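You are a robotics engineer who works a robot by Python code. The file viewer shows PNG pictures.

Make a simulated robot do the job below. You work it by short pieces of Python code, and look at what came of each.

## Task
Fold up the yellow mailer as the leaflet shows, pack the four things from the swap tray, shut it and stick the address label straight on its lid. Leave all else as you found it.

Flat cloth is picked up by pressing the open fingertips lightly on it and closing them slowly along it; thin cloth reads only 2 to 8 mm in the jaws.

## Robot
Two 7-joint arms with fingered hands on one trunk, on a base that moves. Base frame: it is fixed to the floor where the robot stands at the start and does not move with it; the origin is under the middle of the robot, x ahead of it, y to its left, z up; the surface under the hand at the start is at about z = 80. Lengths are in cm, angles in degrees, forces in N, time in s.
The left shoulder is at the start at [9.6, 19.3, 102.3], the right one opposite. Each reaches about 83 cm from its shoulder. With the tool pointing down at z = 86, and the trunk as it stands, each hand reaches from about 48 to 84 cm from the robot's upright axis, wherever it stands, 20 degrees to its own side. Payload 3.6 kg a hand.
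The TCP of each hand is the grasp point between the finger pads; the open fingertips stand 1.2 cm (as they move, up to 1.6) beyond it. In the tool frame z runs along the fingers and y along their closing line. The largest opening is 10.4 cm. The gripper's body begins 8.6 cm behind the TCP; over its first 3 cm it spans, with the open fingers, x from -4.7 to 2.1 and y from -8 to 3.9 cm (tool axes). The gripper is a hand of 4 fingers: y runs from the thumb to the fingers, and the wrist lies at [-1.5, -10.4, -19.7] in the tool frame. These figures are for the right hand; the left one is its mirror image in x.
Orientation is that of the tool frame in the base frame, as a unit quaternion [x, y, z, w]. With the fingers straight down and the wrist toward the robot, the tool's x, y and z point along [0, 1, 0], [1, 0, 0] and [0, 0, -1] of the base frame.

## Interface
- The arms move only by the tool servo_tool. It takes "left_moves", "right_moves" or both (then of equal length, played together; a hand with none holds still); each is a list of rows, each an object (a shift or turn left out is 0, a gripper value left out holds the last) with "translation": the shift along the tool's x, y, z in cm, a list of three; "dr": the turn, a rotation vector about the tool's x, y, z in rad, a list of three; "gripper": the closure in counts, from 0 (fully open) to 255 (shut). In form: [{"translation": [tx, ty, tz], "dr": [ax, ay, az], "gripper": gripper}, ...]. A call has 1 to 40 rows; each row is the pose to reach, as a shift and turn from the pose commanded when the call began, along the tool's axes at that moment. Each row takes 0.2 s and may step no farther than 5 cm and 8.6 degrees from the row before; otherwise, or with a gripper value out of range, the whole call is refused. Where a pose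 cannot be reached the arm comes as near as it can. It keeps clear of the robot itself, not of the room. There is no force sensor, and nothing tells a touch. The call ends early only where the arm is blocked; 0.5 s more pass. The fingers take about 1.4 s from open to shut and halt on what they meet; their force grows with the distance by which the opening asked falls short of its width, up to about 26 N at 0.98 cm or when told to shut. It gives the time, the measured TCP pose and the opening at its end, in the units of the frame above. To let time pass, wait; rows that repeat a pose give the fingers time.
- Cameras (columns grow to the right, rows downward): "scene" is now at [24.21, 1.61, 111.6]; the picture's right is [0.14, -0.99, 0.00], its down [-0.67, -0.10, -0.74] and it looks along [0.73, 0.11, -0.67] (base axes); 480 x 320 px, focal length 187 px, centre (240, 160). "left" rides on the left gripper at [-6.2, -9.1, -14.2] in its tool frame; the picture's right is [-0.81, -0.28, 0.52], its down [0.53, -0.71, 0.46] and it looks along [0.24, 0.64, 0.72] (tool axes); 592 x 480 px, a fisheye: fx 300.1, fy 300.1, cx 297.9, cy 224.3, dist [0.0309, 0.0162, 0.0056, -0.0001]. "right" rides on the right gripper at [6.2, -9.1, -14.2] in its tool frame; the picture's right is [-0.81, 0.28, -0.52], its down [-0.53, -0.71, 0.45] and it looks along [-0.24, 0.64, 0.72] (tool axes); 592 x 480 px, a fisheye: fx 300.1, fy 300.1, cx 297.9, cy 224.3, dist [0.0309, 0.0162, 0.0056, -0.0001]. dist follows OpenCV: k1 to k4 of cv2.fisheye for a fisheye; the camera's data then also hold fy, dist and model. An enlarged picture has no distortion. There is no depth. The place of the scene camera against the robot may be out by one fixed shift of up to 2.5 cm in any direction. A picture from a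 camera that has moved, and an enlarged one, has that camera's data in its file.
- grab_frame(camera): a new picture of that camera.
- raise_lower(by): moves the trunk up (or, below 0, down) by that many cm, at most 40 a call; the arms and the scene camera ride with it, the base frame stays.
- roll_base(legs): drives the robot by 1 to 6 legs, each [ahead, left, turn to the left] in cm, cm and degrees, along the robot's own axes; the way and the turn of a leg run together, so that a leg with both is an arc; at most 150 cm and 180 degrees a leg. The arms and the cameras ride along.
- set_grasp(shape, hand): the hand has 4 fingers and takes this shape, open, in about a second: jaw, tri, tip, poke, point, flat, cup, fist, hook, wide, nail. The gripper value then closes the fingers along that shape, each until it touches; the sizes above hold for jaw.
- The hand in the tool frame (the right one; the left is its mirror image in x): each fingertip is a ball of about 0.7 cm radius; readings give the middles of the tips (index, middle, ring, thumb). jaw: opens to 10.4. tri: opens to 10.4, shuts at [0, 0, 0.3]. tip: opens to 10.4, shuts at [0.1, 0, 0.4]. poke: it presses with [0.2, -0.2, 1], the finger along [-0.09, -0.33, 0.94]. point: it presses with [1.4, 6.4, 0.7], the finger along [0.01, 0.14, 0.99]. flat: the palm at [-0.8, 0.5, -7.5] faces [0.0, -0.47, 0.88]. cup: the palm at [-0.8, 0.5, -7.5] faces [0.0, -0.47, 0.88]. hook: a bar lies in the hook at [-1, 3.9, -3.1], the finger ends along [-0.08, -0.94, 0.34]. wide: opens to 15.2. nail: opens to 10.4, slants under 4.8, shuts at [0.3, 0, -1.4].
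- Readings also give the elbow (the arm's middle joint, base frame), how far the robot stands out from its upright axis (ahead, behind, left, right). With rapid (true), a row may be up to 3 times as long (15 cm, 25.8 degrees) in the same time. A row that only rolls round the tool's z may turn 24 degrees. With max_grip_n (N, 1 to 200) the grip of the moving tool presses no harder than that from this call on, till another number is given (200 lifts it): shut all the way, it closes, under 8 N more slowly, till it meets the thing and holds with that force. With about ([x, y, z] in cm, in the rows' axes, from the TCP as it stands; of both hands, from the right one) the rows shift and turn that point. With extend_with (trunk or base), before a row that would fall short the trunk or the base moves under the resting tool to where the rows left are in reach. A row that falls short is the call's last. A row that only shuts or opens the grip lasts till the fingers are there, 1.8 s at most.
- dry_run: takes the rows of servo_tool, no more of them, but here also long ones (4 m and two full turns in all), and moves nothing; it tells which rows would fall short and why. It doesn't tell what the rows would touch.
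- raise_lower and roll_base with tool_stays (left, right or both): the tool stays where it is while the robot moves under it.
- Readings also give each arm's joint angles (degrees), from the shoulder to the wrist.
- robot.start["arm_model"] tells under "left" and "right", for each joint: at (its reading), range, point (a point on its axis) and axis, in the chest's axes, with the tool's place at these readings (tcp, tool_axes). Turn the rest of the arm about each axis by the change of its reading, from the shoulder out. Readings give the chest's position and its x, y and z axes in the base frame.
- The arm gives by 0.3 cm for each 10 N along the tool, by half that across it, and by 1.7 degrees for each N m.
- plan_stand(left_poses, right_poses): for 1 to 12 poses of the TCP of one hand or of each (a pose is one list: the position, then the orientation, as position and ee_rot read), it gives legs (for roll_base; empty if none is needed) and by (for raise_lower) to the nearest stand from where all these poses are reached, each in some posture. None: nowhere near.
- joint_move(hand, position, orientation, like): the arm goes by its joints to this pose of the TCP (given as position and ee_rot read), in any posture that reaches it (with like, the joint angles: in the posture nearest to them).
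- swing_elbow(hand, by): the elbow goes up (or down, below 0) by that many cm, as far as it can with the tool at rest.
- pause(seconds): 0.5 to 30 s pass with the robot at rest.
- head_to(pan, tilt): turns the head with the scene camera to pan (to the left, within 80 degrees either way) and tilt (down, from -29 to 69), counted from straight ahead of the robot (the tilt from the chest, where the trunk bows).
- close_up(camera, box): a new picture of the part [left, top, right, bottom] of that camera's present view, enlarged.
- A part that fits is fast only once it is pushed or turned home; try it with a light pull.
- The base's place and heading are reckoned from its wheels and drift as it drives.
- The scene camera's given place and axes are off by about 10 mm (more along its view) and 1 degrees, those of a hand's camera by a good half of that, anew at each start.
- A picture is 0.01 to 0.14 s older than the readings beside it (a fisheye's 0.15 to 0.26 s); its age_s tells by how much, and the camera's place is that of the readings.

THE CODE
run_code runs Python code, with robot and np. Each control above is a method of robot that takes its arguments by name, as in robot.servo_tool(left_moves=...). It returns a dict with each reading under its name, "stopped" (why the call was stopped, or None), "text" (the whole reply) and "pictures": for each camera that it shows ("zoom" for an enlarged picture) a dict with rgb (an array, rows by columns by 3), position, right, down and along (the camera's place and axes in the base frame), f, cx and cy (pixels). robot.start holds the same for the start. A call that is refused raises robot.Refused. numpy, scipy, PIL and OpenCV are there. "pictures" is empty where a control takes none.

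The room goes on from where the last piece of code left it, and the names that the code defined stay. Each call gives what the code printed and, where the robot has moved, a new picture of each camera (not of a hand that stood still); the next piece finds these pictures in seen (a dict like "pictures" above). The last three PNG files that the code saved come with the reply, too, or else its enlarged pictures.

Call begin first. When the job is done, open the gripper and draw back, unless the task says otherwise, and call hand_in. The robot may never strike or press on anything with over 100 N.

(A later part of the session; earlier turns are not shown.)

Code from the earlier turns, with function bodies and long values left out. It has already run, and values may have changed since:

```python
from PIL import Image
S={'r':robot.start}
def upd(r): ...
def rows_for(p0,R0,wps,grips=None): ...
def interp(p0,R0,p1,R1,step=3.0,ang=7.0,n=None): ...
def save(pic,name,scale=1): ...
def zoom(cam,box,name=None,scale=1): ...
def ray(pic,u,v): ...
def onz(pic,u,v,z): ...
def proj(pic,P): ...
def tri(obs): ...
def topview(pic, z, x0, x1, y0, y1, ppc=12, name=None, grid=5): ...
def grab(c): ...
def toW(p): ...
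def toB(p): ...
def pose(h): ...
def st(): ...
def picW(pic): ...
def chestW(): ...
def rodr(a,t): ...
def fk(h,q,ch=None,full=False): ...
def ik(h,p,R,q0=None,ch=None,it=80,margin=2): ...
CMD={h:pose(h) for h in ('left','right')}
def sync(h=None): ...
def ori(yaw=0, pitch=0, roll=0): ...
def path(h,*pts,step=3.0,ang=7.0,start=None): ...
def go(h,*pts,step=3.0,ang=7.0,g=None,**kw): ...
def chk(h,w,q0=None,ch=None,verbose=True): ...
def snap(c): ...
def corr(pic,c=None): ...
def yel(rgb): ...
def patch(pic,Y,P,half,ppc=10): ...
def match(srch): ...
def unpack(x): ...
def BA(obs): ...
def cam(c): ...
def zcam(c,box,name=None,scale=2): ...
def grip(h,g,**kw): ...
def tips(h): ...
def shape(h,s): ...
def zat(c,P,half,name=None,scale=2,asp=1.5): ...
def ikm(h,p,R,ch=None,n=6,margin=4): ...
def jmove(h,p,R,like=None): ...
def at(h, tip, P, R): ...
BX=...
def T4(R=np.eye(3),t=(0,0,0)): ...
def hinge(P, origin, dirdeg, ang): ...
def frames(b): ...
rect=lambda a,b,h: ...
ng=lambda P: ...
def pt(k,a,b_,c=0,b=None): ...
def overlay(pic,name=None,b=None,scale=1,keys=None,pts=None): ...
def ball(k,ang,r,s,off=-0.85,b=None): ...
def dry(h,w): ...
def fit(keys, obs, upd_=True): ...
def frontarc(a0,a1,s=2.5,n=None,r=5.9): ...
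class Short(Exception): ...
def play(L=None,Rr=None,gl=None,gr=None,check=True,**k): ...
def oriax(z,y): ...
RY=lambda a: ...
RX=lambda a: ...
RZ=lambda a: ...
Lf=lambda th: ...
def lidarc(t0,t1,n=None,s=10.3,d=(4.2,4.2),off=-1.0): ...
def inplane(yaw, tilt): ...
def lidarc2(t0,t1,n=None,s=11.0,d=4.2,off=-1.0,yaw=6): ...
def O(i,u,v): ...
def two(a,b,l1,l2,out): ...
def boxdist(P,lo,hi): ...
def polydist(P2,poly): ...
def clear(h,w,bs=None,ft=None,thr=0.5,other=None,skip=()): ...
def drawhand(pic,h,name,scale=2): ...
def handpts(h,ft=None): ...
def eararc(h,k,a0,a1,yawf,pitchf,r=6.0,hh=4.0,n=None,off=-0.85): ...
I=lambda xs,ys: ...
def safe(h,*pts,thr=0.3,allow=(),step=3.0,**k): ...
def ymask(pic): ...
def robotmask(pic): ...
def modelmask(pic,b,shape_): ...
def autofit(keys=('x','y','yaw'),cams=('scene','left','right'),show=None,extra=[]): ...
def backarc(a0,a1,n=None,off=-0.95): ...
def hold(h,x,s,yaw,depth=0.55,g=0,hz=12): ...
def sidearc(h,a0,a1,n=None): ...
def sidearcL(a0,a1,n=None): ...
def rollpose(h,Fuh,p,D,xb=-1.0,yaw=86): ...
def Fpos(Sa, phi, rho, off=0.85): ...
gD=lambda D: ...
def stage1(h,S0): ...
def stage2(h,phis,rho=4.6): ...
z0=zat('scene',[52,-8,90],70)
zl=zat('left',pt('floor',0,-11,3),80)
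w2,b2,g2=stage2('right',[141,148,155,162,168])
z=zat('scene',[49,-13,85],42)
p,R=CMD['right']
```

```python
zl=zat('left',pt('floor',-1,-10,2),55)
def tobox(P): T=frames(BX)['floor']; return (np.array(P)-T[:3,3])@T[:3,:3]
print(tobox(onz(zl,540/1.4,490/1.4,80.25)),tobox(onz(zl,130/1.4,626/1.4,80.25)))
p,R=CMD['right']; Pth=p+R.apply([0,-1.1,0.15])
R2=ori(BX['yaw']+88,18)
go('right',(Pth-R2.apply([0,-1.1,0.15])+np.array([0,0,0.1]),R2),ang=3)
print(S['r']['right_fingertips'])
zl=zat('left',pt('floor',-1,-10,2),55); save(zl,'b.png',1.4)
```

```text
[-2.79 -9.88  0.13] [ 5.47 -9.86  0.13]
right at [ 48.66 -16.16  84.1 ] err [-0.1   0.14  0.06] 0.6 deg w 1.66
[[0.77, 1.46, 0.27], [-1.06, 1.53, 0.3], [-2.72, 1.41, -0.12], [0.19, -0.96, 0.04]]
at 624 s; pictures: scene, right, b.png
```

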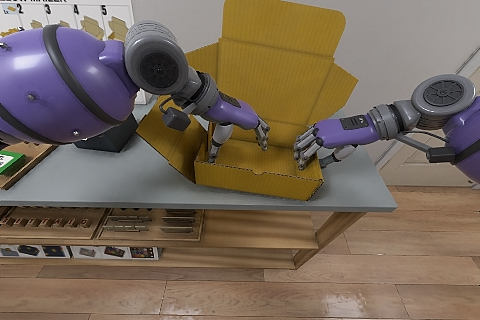

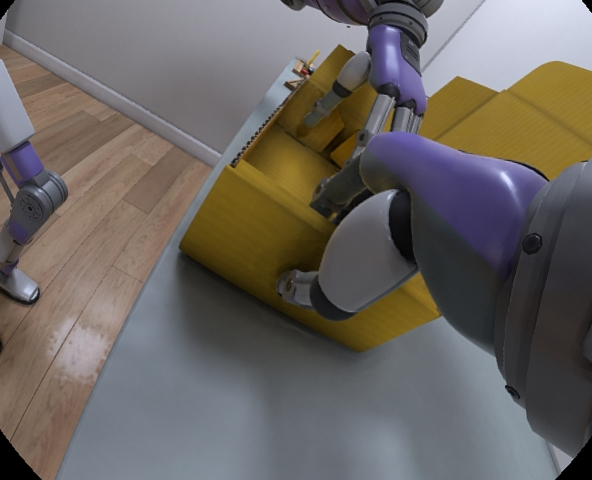

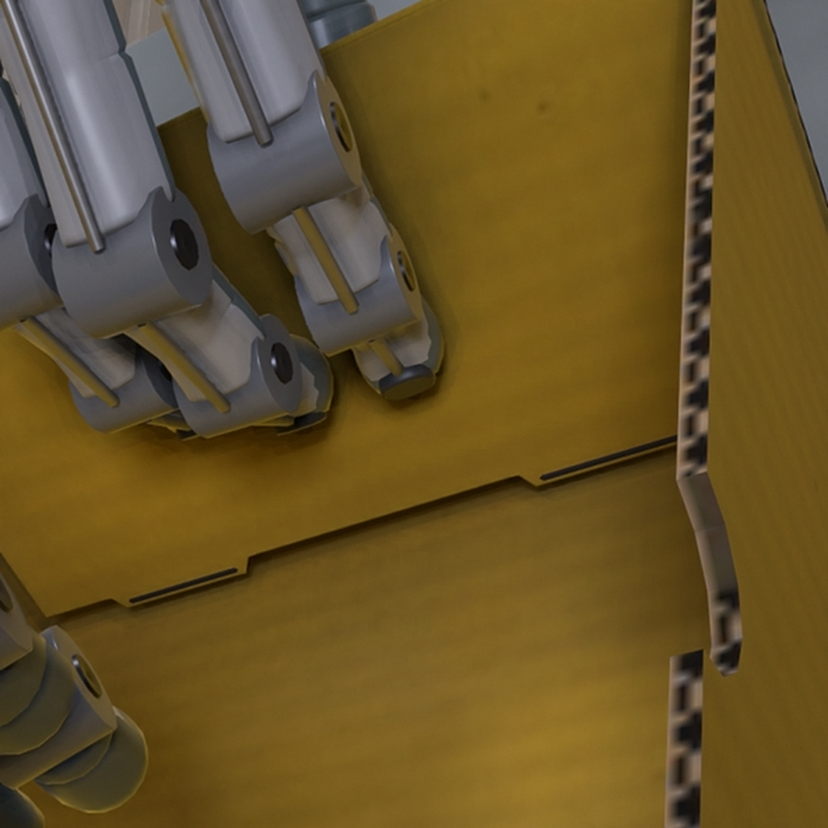

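```python
R2=ori(BX['yaw']+89,3)
go('right',(Pth-R2.apply([0,-1.1,0.15]),R2),ang=3)
grip('right',185); print(S['r']['right_fingertips'])
zl=zat('left',pt('floor',-1,-10,2),55); save(zl,'a.png',1.2)
go('right',CMD['right'][0]+np.array([0,0,-1.9]),step=0.7)
play(Rr=[CMD['right']]*6,gr=255,max_grip_n=200)
print(S['r']['right_fingertips']); print(tips('right'))
zl=zat('left',pt('floor',-1,-10,2),55); save(zl,'b.png',1.4)
```

```text
right at [ 48.75 -16.15  83.92] err [0.   0.07 0.26] 0.5 deg w 1.68
right at [ 48.82 -16.25  83.81] err [ 0.07 -0.04  0.15] 0.6 deg w 2.94
[[0.58, 2.22, 0.33], [-1.08, 2.31, 0.29], [-2.77, 2.1, -0.05], [0.0, -1.8, 0.17]]
right at [ 48.75 -16.2   81.84] err [0.   0.01 0.08] 0.6 deg w 2.78
right at [ 48.76 -16.21  81.82] err [ 0.01 -0.    0.06] 0.6 deg w 1.37
[[0.69, 1.31, 0.24], [-0.96, 1.44, 0.33], [-2.88, 1.52, -0.09], [0.11, -0.55, 0.08]]
[[ 48.14 -14.86  81.66]
 [ 49.79 -14.81  81.58]
 [ 51.71 -14.85  82.  ]
 [ 48.62 -16.75  81.71]]
at 633 s; pictures: scene, right, a.png, b.png
```

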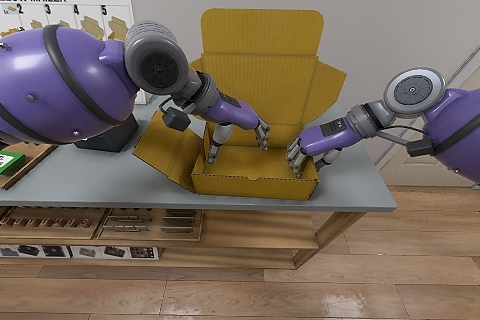

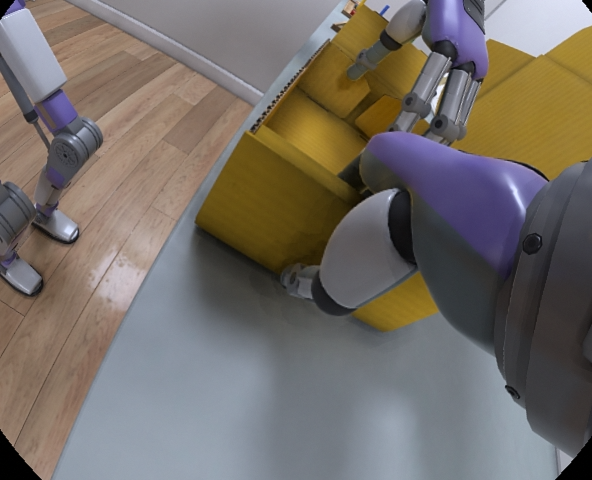

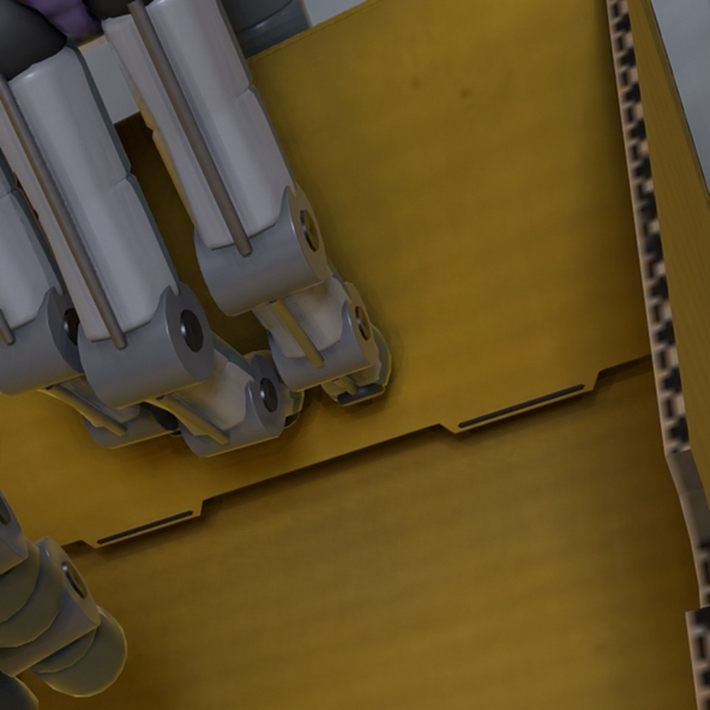

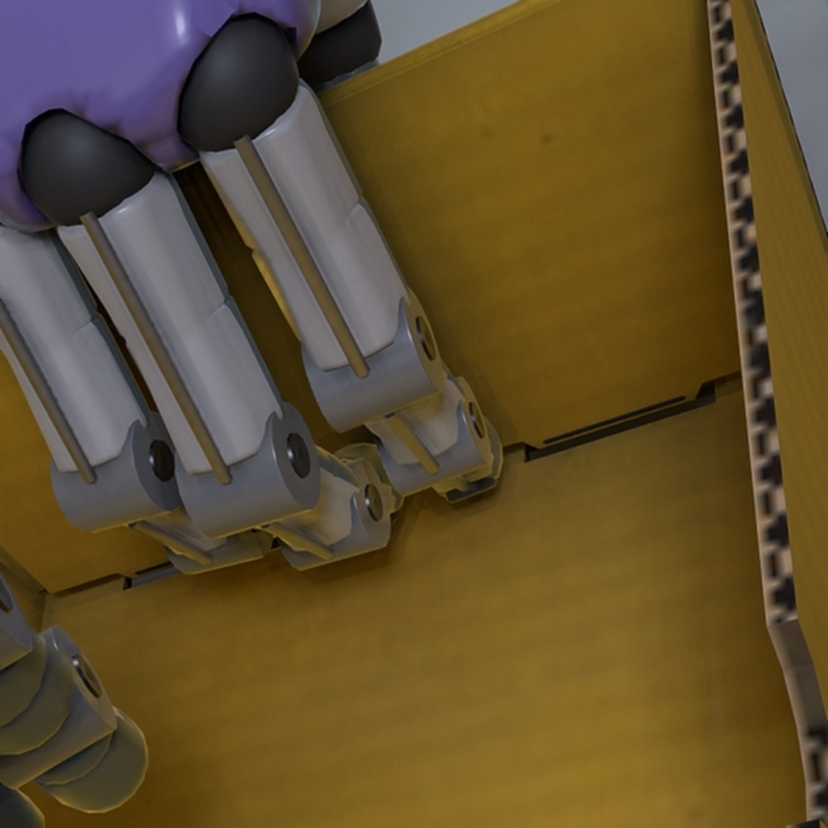

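```python
play(gr=[230,215,200,185,170,160])
print(S['r']['right_fingertips'])
zl=zat('left',pt('floor',-1,-10,2),55); save(zl,'b.png',1.4)
```

```text
right at [ 48.76 -16.21  81.84] err [ 0.01 -0.    0.08] 0.6 deg w 3.98
[[0.54, 2.65, 0.44], [-1.1, 2.67, 0.45], [-2.76, 2.71, -0.02], [0.0, -2.73, 0.26]]
at 638 s; pictures: scene, right, b.png
```

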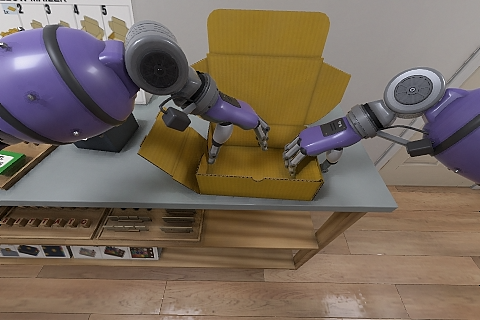

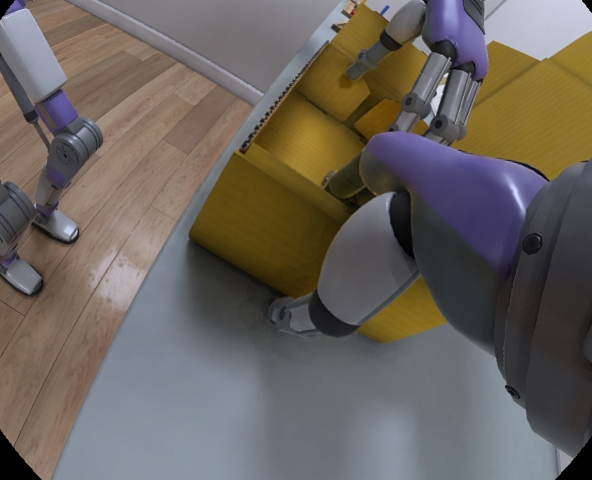

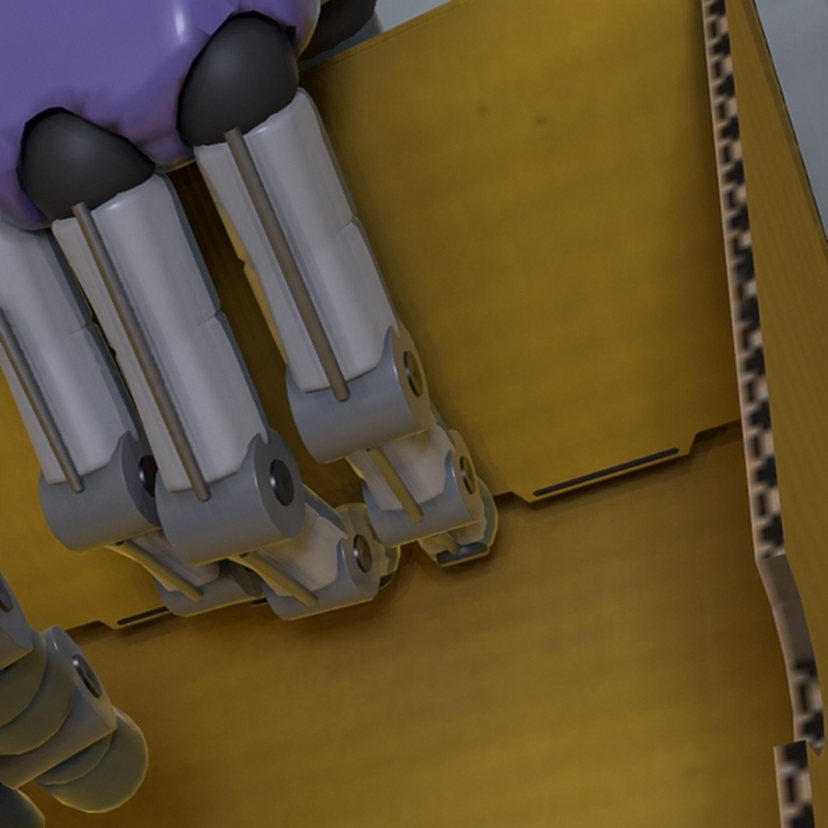

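```python
go('right',CMD['right'][0]+np.array([0,0,0.4]),quiet=True)
play(Rr=[CMD['right']]*7,gr=255)
zl=zat('left',pt('floor',-1,-10,2),55); save(zl,'a.png',1.3)
p,R=CMD['right']; Pth=p+R.apply([0,-0.6,0.1]); R2=ori(BX['yaw']+89,-2)
go('right',(Pth-R2.apply([0,-0.6,0.1])+np.array([0,0,-0.5]),R2),step=0.25,ang=2)
print(S['r']['right_fingertips'])
zl=zat('left',pt('floor',-1,-10,2),55); save(zl,'b.png',1.3)
```

```text
right at [ 48.7  -16.18  82.22] err [-0.05  0.03  0.06] 0.6 deg w 1.0
right at [ 48.73 -16.13  81.87] err [-0.02  0.07  0.26] 0.3 deg w 0.86
[[0.34, 0.68, 0.21], [-1.07, 0.66, 0.26], [-2.67, 0.66, -0.21], [-0.07, -1.08, 0.17]]
at 645 s; pictures: scene, right, a.png, b.png
```

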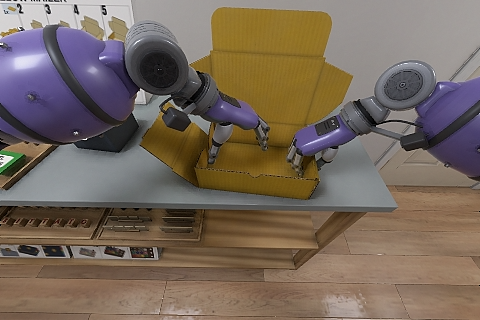

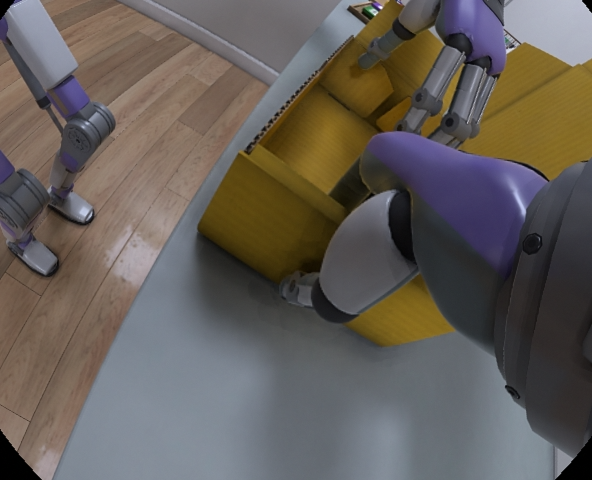

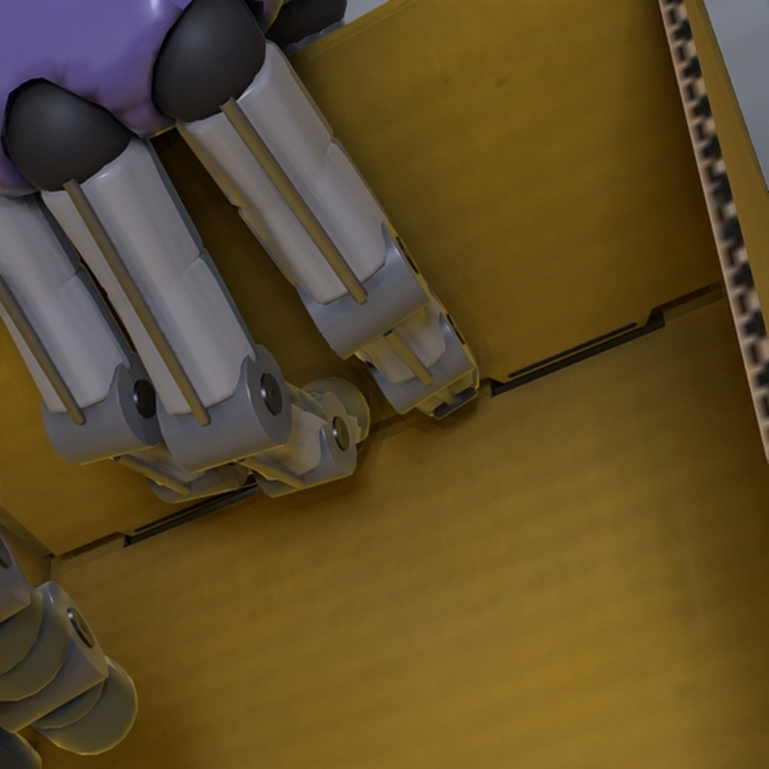

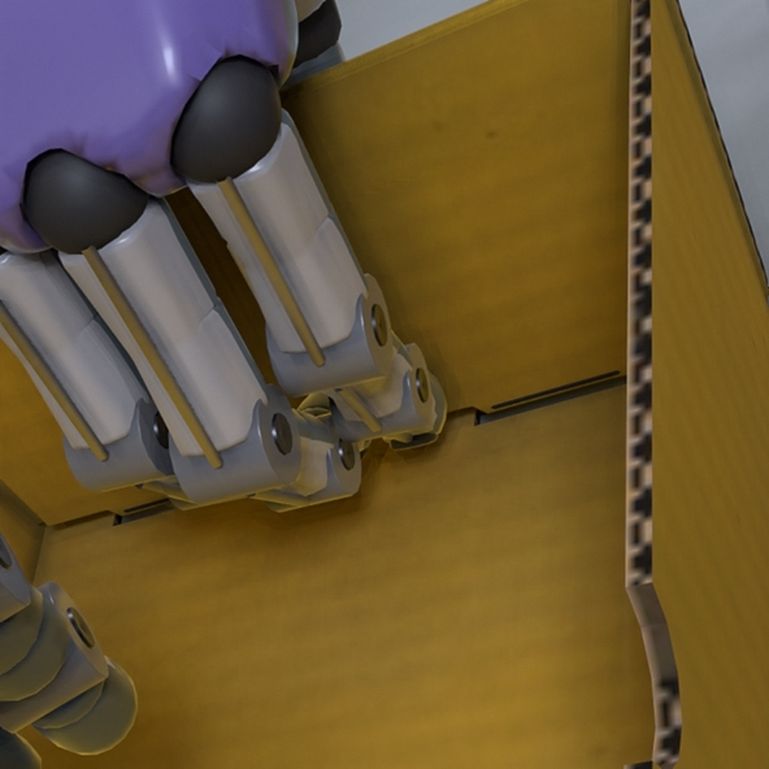

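```python
play(gr=[235,225,210,190,170,160])
print(S['r']['right_fingertips'])
zl=zat('left',pt('floor',-1,-10,2),55); save(zl,'b.png',1.3)
```

```text
right at [ 48.76 -16.13  81.82] err [0.02 0.07 0.21] 0.6 deg w 3.91
[[0.6, 2.61, 0.33], [-1.04, 2.68, 0.38], [-2.81, 2.7, 0.0], [0.05, -2.69, 0.34]]
at 649 s; pictures: scene, right, b.png
```

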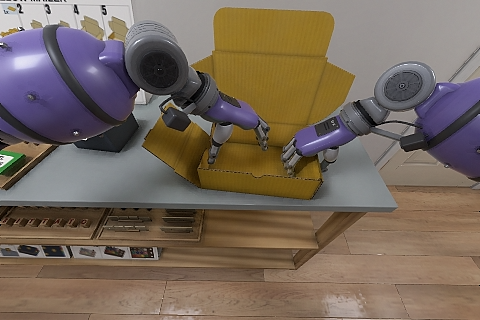

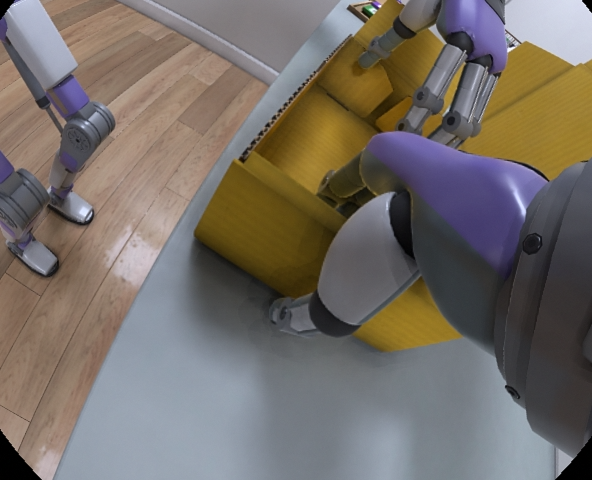

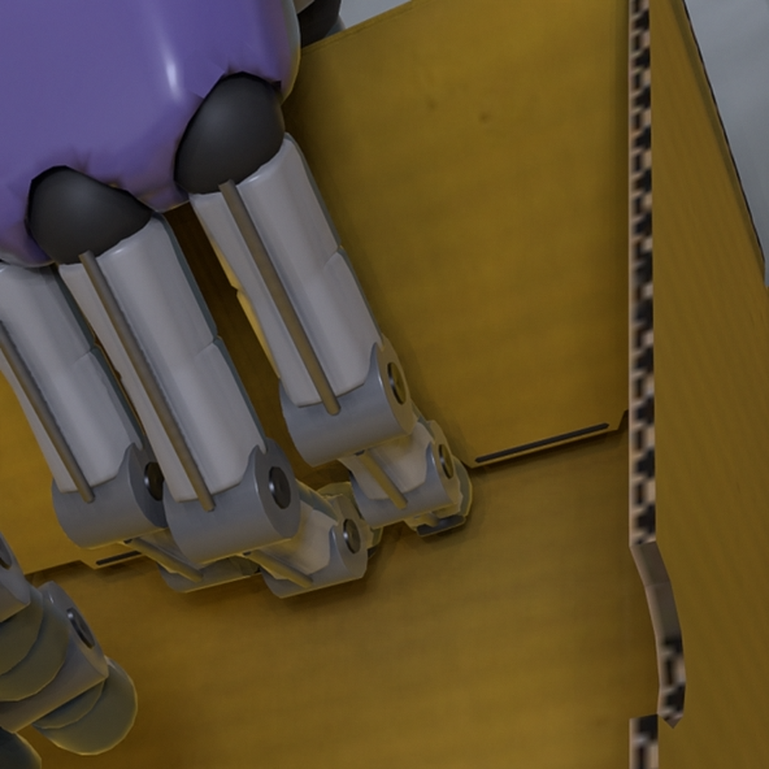

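```python
R2=ori(BX['yaw']+89,1)
go('right',(CMD['right'][0]+np.array([0,0,0.45]),R2),quiet=True)
play(Rr=[CMD['right']]*7,gr=255)
go('left',CMD['left'][0]+np.array([0,0,7]),quiet=True)
PIC=autofit(('x','y','yaw','B','L'))
overlay(zat('right',pt('floor',-7,-12,6.5),40),'a.png',scale=1.3)
overlay(zat('scene',pt('floor',-7,-11.5,5),18),'b.png',scale=1.8)
overlay(zat('left',pt('floor',0,-11,4),60),'c.png',scale=1.4)
```

```text
right at [ 48.67 -16.17  82.03] err [-0.08  0.04 -0.03] 0.4 deg w 1.39
{'x': 51.65, 'y': -4.3, 'yaw': -5.57, 'B': 79.55, 'L': 6.59}
at 659 s; pictures: scene, right, left, a.png, b.png, c.png
```

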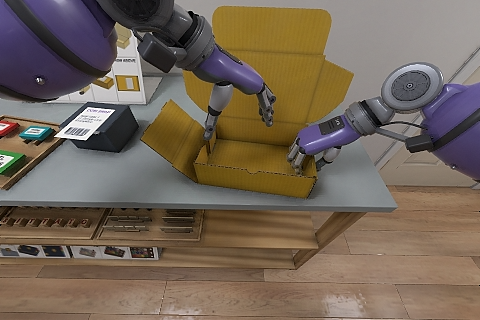

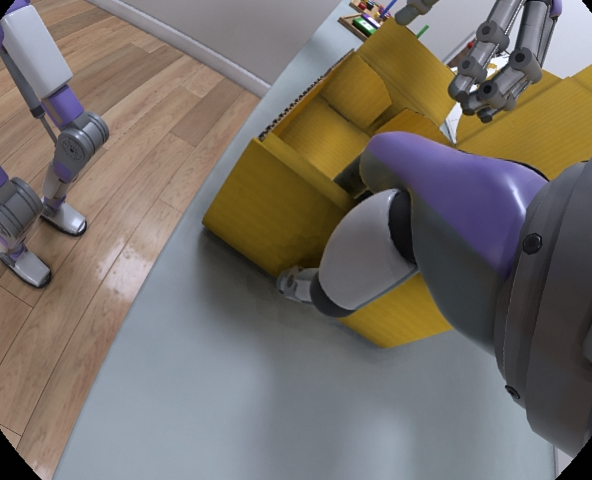

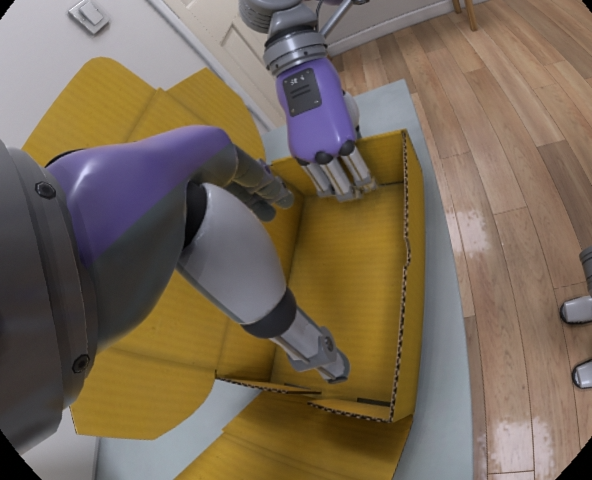

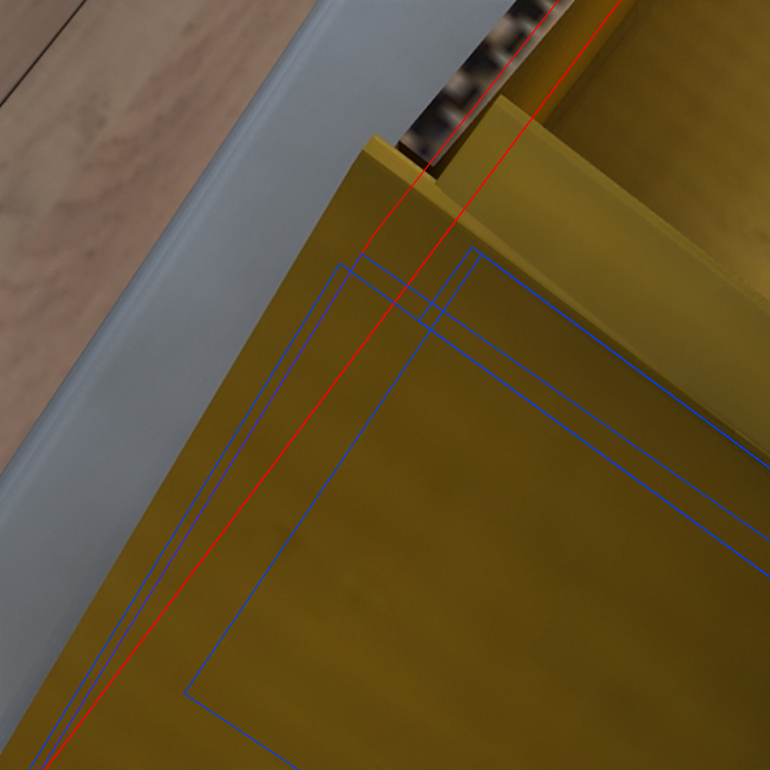

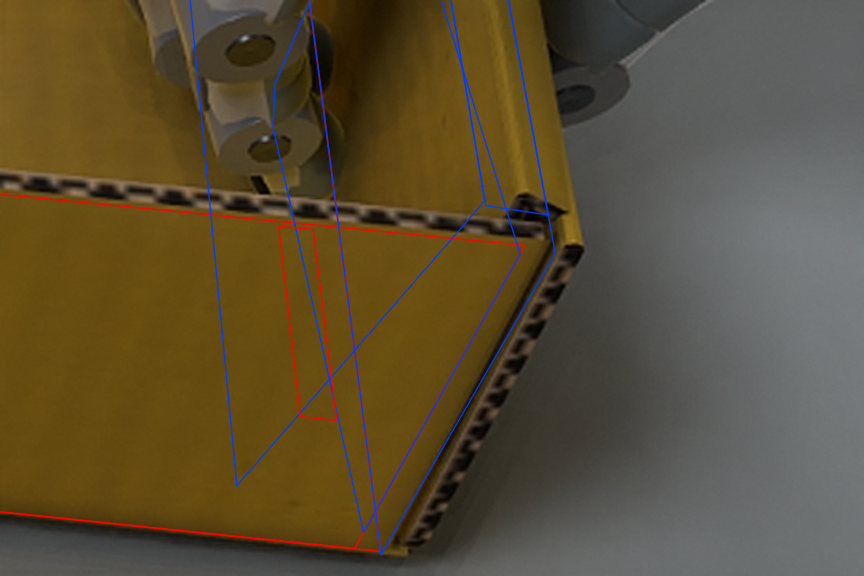

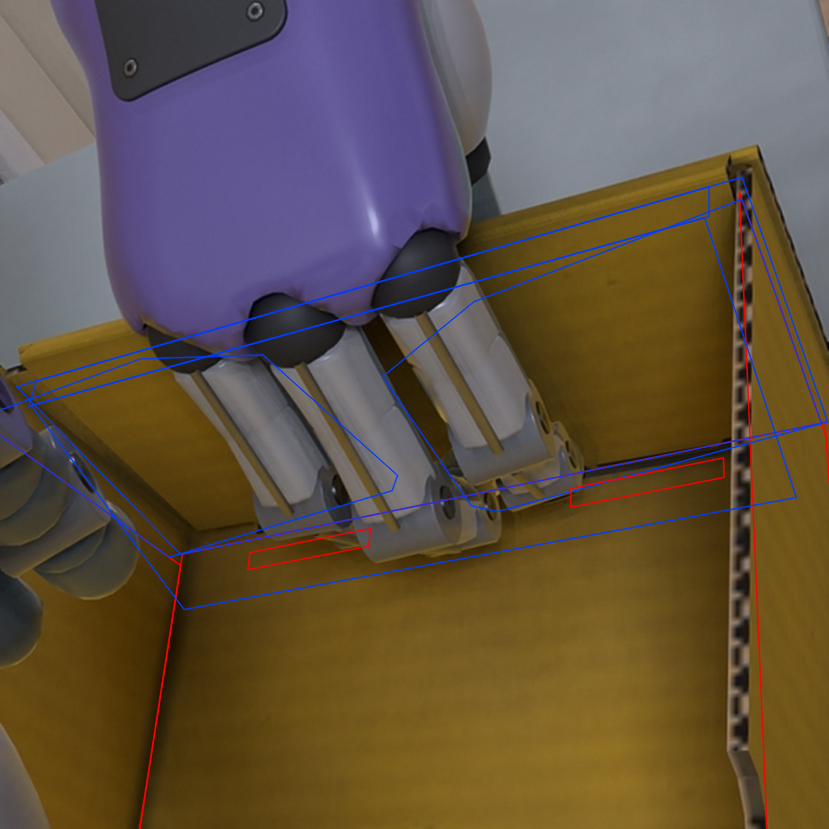

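```python
zr=zat('right',pt('floor',-7,-12,6.5),40); zs=zat('scene',pt('floor',-7,-11.5,5),18)
zs2=zat('scene',pt('floor',-7,-12,7.3),7); save(zs2,'a.png',1.6)
zl=zat('left',pt('floor',-7,-12,7),16); save(zl,'b.png',1.2)
zl2=zat('left',pt('floor',-3,-12,0.5),22); save(zl2,'c.png',1.2)
Bp,e=tri([(zr,500/1.3,96/1.3),(zs,523/1.8,193/1.8)]); Cp,e2=tri([(zr,437/1.3,180/1.3),(zs,568/1.8,212/1.8)]); print(tobox(Bp),tobox(Cp),e,e2)
```

```text
[ -7.61 -11.45   8.28] [ -7.62 -12.05   8.01] [0.09181122908538371, 0.09181122908539027] [0.08790264340274845, 0.08790264340275149]
at 664 s; pictures: a.png, b.png, c.png
```

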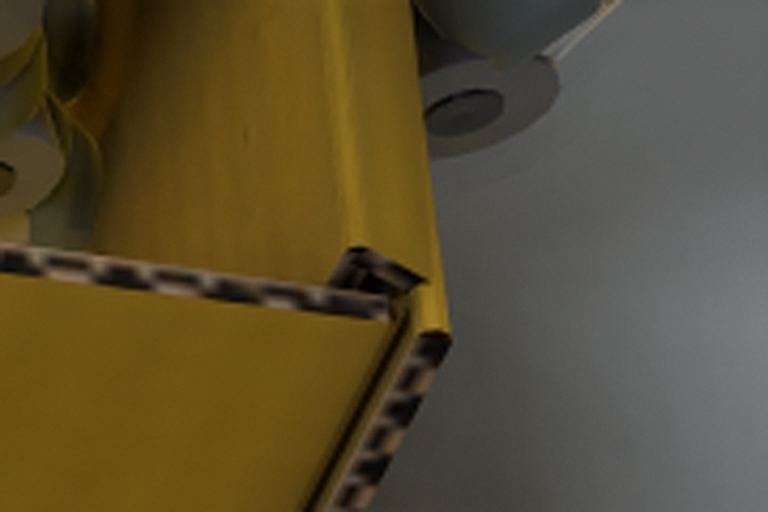

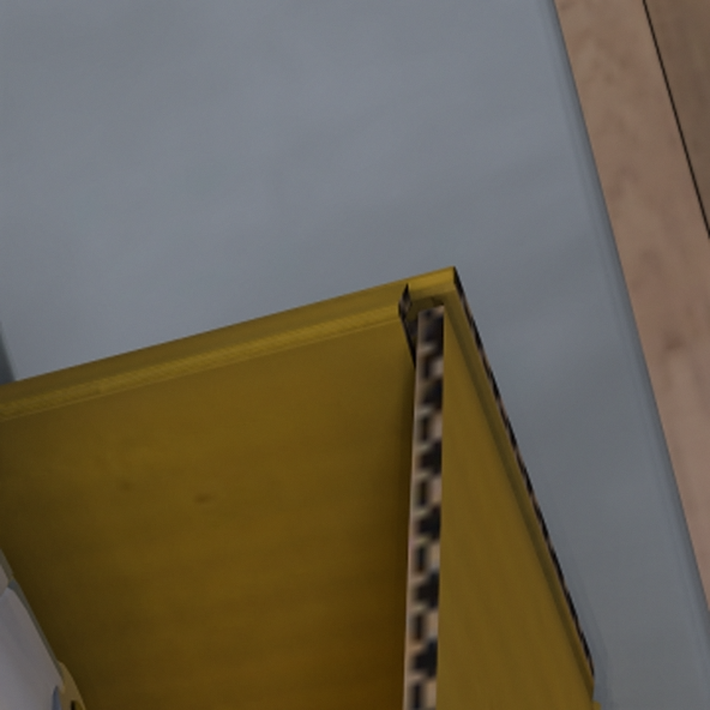

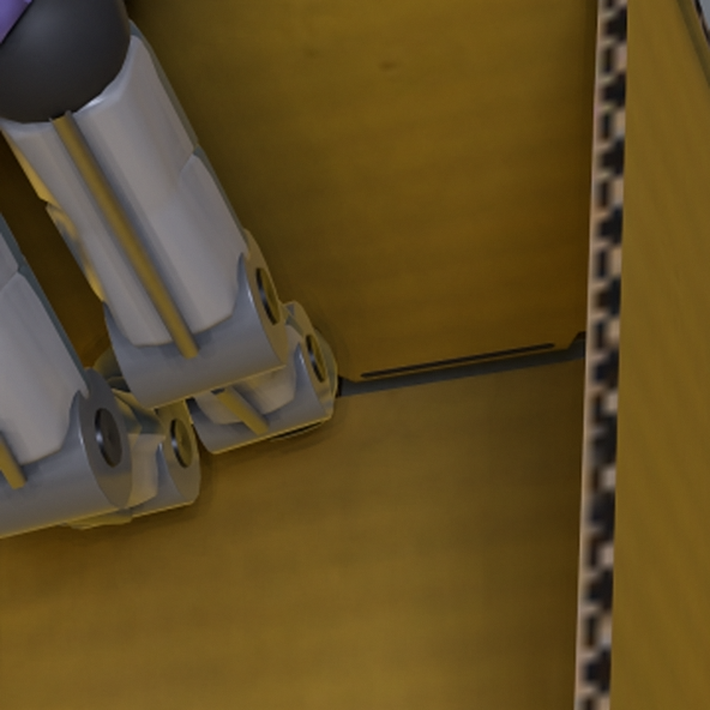

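```python
play(Rr=[CMD['right']]*4,gr=255,max_grip_n=6)
go('right',CMD['right'][0]-np.array([0,0,0.25]),quiet=True); print(S['r']['right_fingertips'])
go('left',([44,-2,99],ori(-35,10)),quiet=True)
shape('left','poke'); print(S['r']['left_fingertips'])
BX.update(SR=90,PR=70,IR=110,x=51.3,y=-4.6)
TK={'left':np.array(S['r']['left_fingertips'][0])}
for yw,pi in [(-35,19),(-20,19),(-5,19),(-50,25),(-20,28)]:
    w=[at('left',TK['left'],pt('floor',-6.0,-11.7,8.1),ori(yw,pi))]
    print(yw,pi,chk('left',path('left',w[0]),verbose=False)[0]); clear('left',w,thr=1.5)
```

```text
right at [ 48.69 -16.17  82.04] err [-0.06  0.03 -0.02] 0.4 deg w 0.89
[[0.56, 1.05, 0.44], [-1.1, 1.02, 0.37], [-2.73, 0.97, -0.1], [0.03, -1.02, 0.33]]
left at [43.95 -2.06 99.42] err [-0.05 -0.06  0.42] 0.8 deg w 9.58
[[-0.23, 0.58, 0.46], [0.95, -0.38, -4.31], [2.5, -0.73, -5.16], [-1.08, 0.09, -3.88]]
-35 19 (0.0006858494607207859, 0.0012526160306639252)
left 1 rows; near: {'F/index': (1.1, 0), 'eFR/index': (0.3, 0), 'SR/index': (0.1, 0), 'PR/index': (-0.2, 0), 'IR/index': (-0.2, 0), 'otherhand/index': (0.9, 0), 'otherhand/middle': (0.1, 0), 'otherhand/ring': (0.5, 0)}
-20 19 (0.0016603665352578822, 0.0026785964588809624)
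left 1 rows; near: {'F/index': (1.1, 0), 'eFR/index': (0.3, 0), 'SR/index': (0.1, 0), 'PR/index': (-0.2, 0), 'IR/index': (-0.2, 0), 'otherhand/index': (0.7, 0), 'otherhand/middle': (0.3, 0), 'otherhand/ring': (1.1, 0)}
-5 19 (0.0036115077974860194, 0.0059363082960249185)
left 1 rows; near: {'F/index': (1.1, 0), 'eFR/index': (0.3, 0), 'SR/index': (0.1, 0), 'PR/index': (-0.2, 0), 'IR/index': (-0.2, 0), 'otherhand/index': (0.6, 0), 'otherhand/middle': (0.7, 0)}
-50 25 (0.0008568563218336687, 0.0022999579877296937)
left 1 rows; near: {'F/index': (1.1, 0), 'F/thumb': (1.2, 0), 'eFR/index': (0.3, 0), 'SR/index': (0.1, 0), 'PR/index': (-0.2, 0), 'IR/index': (-0.2, 0), 'otherhand/index': (1.4, 0), 'otherhand/middle': (0.3, 0), 'otherhand/ring': (0.2, 0)}
-20 28 (0.002778571730870887, 0.003070021576264786)
left 1 rows; near: {'F/index': (1.1, 0), 'F/thumb': (1.4, 0), 'eFR/index': (0.3, 0), 'SR/index': (0.1, 0), 'SR/thumb': (1.4, 0), 'PR/index': (-0.2, 0), 'IR/index': (-0.2, 0), 'otherhand/index': (1.3, 0), 'otherhand/middle': (0.9, 0)}
at 671 s; pictures: scene, right, left
```

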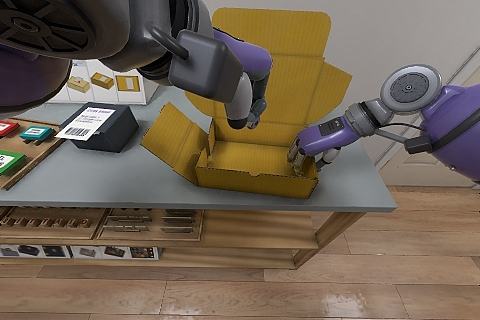

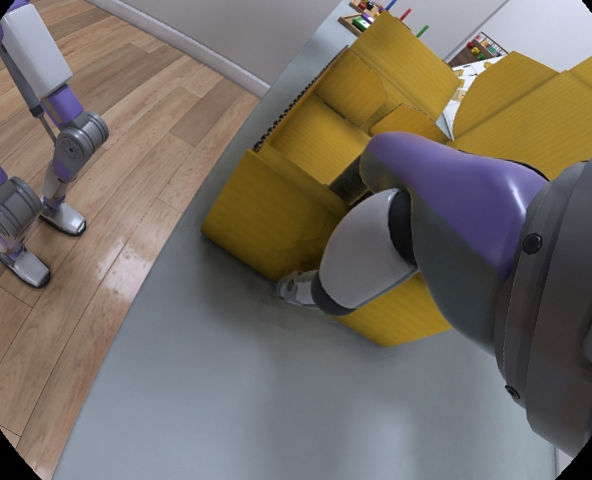

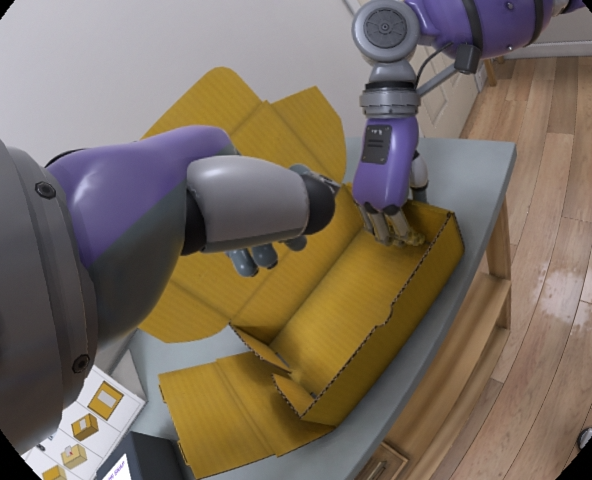

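```python
Rk=ori(-15,29)
Psp=Bp+RZ(-5.5).apply([1.2,-0.15,0]); print(Bp,Psp)
Psp[2]=88.1
safe('left',at('left',TK['left'],Psp+np.array([-2,0,6]),Rk),at('left',TK['left'],Psp+np.array([0,0,1.4]),Rk),thr=0.2)
print(tips('left')[0])
zr=zat('right',Psp,60); overlay(zr,'a.png',scale=1.2,keys=[],pts=[tips('left')[0],Psp])
zs=zat('scene',Psp,16); overlay(zs,'b.png',scale=1.6,keys=[],pts=[tips('left')[0],Psp])
```

```text
[ 42.96 -14.96  88.4 ] [ 44.14 -15.22  88.4 ]
left 7 rows; near: {}
left at [ 43.25 -14.76  89.87] err [-0.24  0.05  0.25] 0.4 deg w 0.0
[ 43.35 -14.94  89.6 ]
at 673 s; pictures: scene, left, a.png, b.png
```

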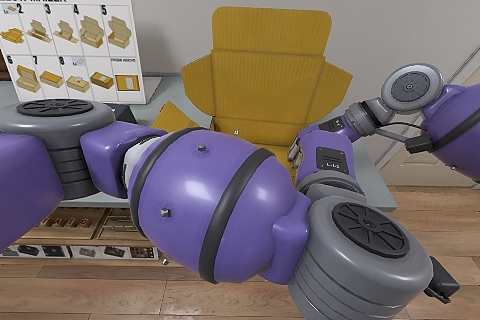

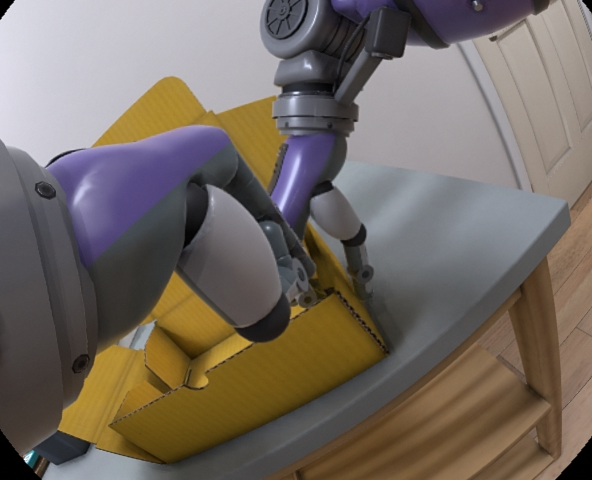

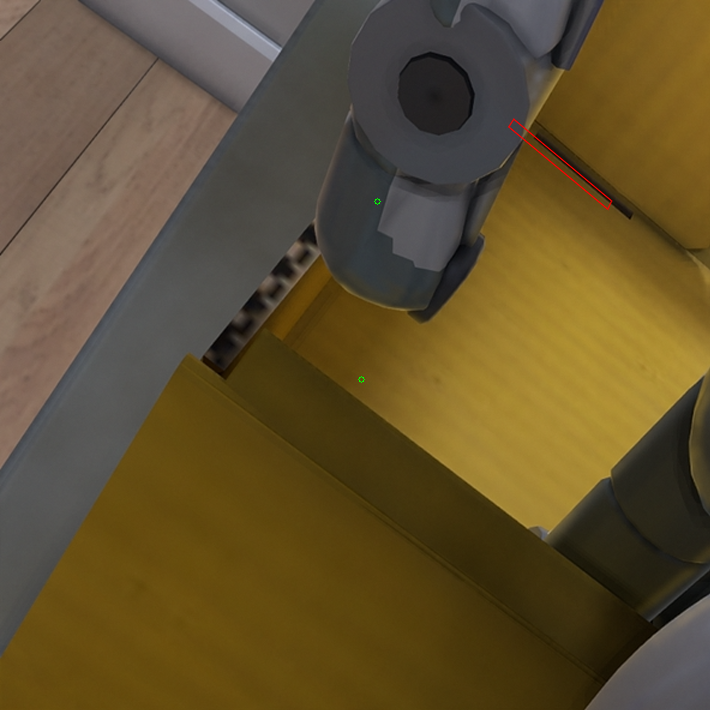

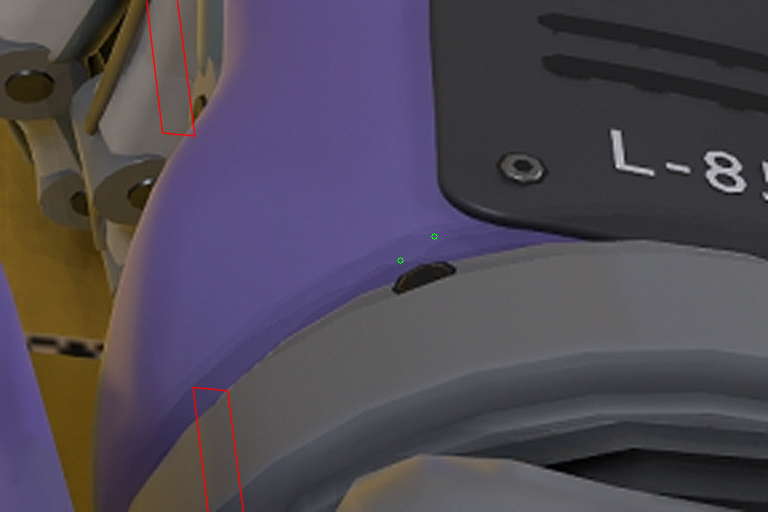

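```python
go('left',CMD['left'][0]+np.array([0.8,-0.4,-0.6]),quiet=True)
print(tips('left')[0],S['r']['left_fingertips'][0])
zr=zat('right',Psp,60); overlay(zr,'a.png',scale=1.2,keys=[],pts=[tips('left')[0],Psp])
zl=zat('left',Psp,40); overlay(zl,'b.png',scale=1.3,keys=[],pts=[tips('left')[0],Psp])
```

```text
[ 44.2  -15.39  89.02] [-0.15, -0.01, 0.3]
at 673 s; pictures: scene, left, a.png, b.png
```

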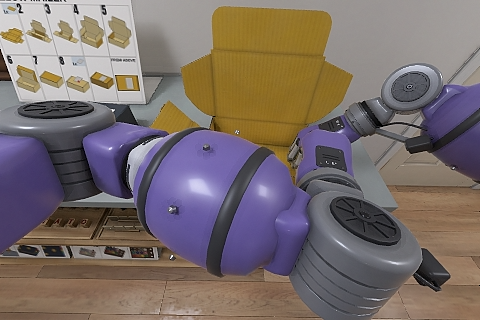

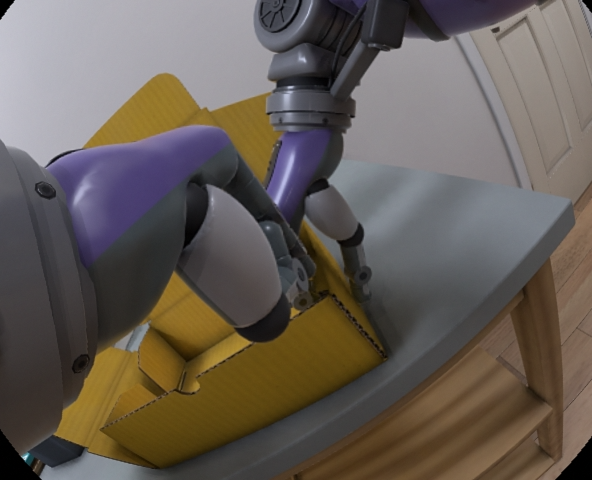

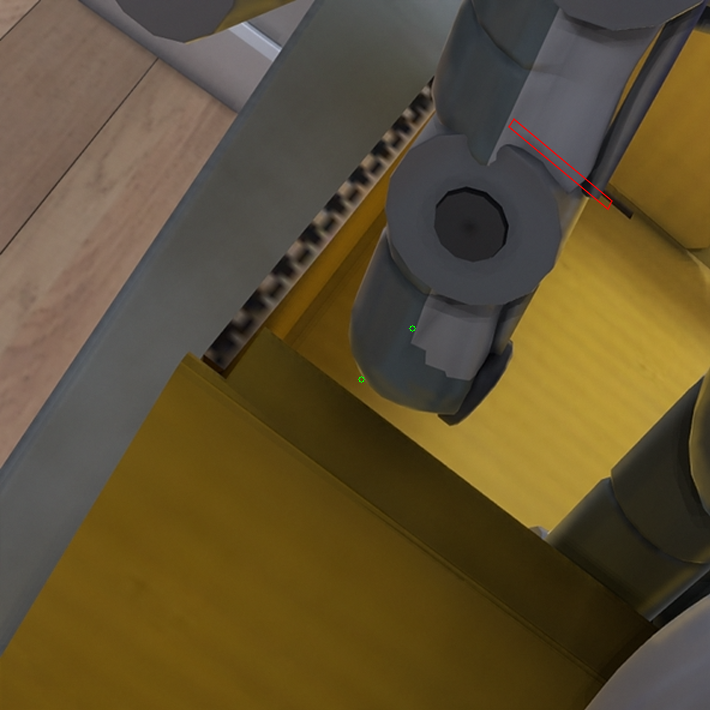

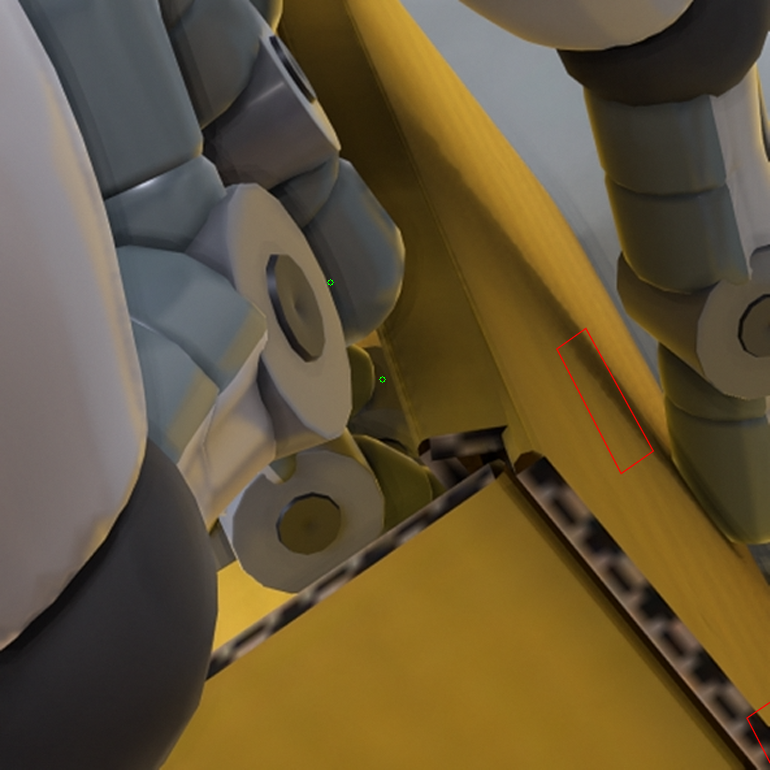

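```python
go('left',CMD['left'][0]+np.array([0,-0.25,-0.3]),quiet=True)
ims=[]
for i in range(3):
    go('left',CMD['left'][0]+np.array([0,0,-0.35])); print(tips('left')[0],S['r']['left_fingertips'][0],pose('right')[0]-CMD['right'][0])
    ims.append(np.asarray(zat('left',Psp+np.array([-1,-0.3,-0.4]),22)['rgb']))
Image.fromarray(np.hstack(ims)).resize((1440,480)).save('a.png')
```

```text
left at [ 44.04 -15.57  88.68] err [-0.25 -0.11  0.31] 0.4 deg w 0.0
[ 44.13 -15.75  88.41] [-0.15, -0.01, 0.3] [-0.05  0.01  0.11]
left at [ 44.03 -15.46  88.48] err [-0.26  0.    0.46] 0.4 deg w 0.0
[ 44.14 -15.73  88.33] [-0.23, 0.08, 0.22] [-0.06  0.01  0.11]
left at [ 44.06 -15.47  88.45] err [-0.23 -0.01  0.78] 0.6 deg w 0.0
[ 44.17 -15.74  88.3 ] [-0.23, 0.08, 0.22] [-0.08  0.02  0.1 ]
at 676 s; pictures: scene, left, a.png
```

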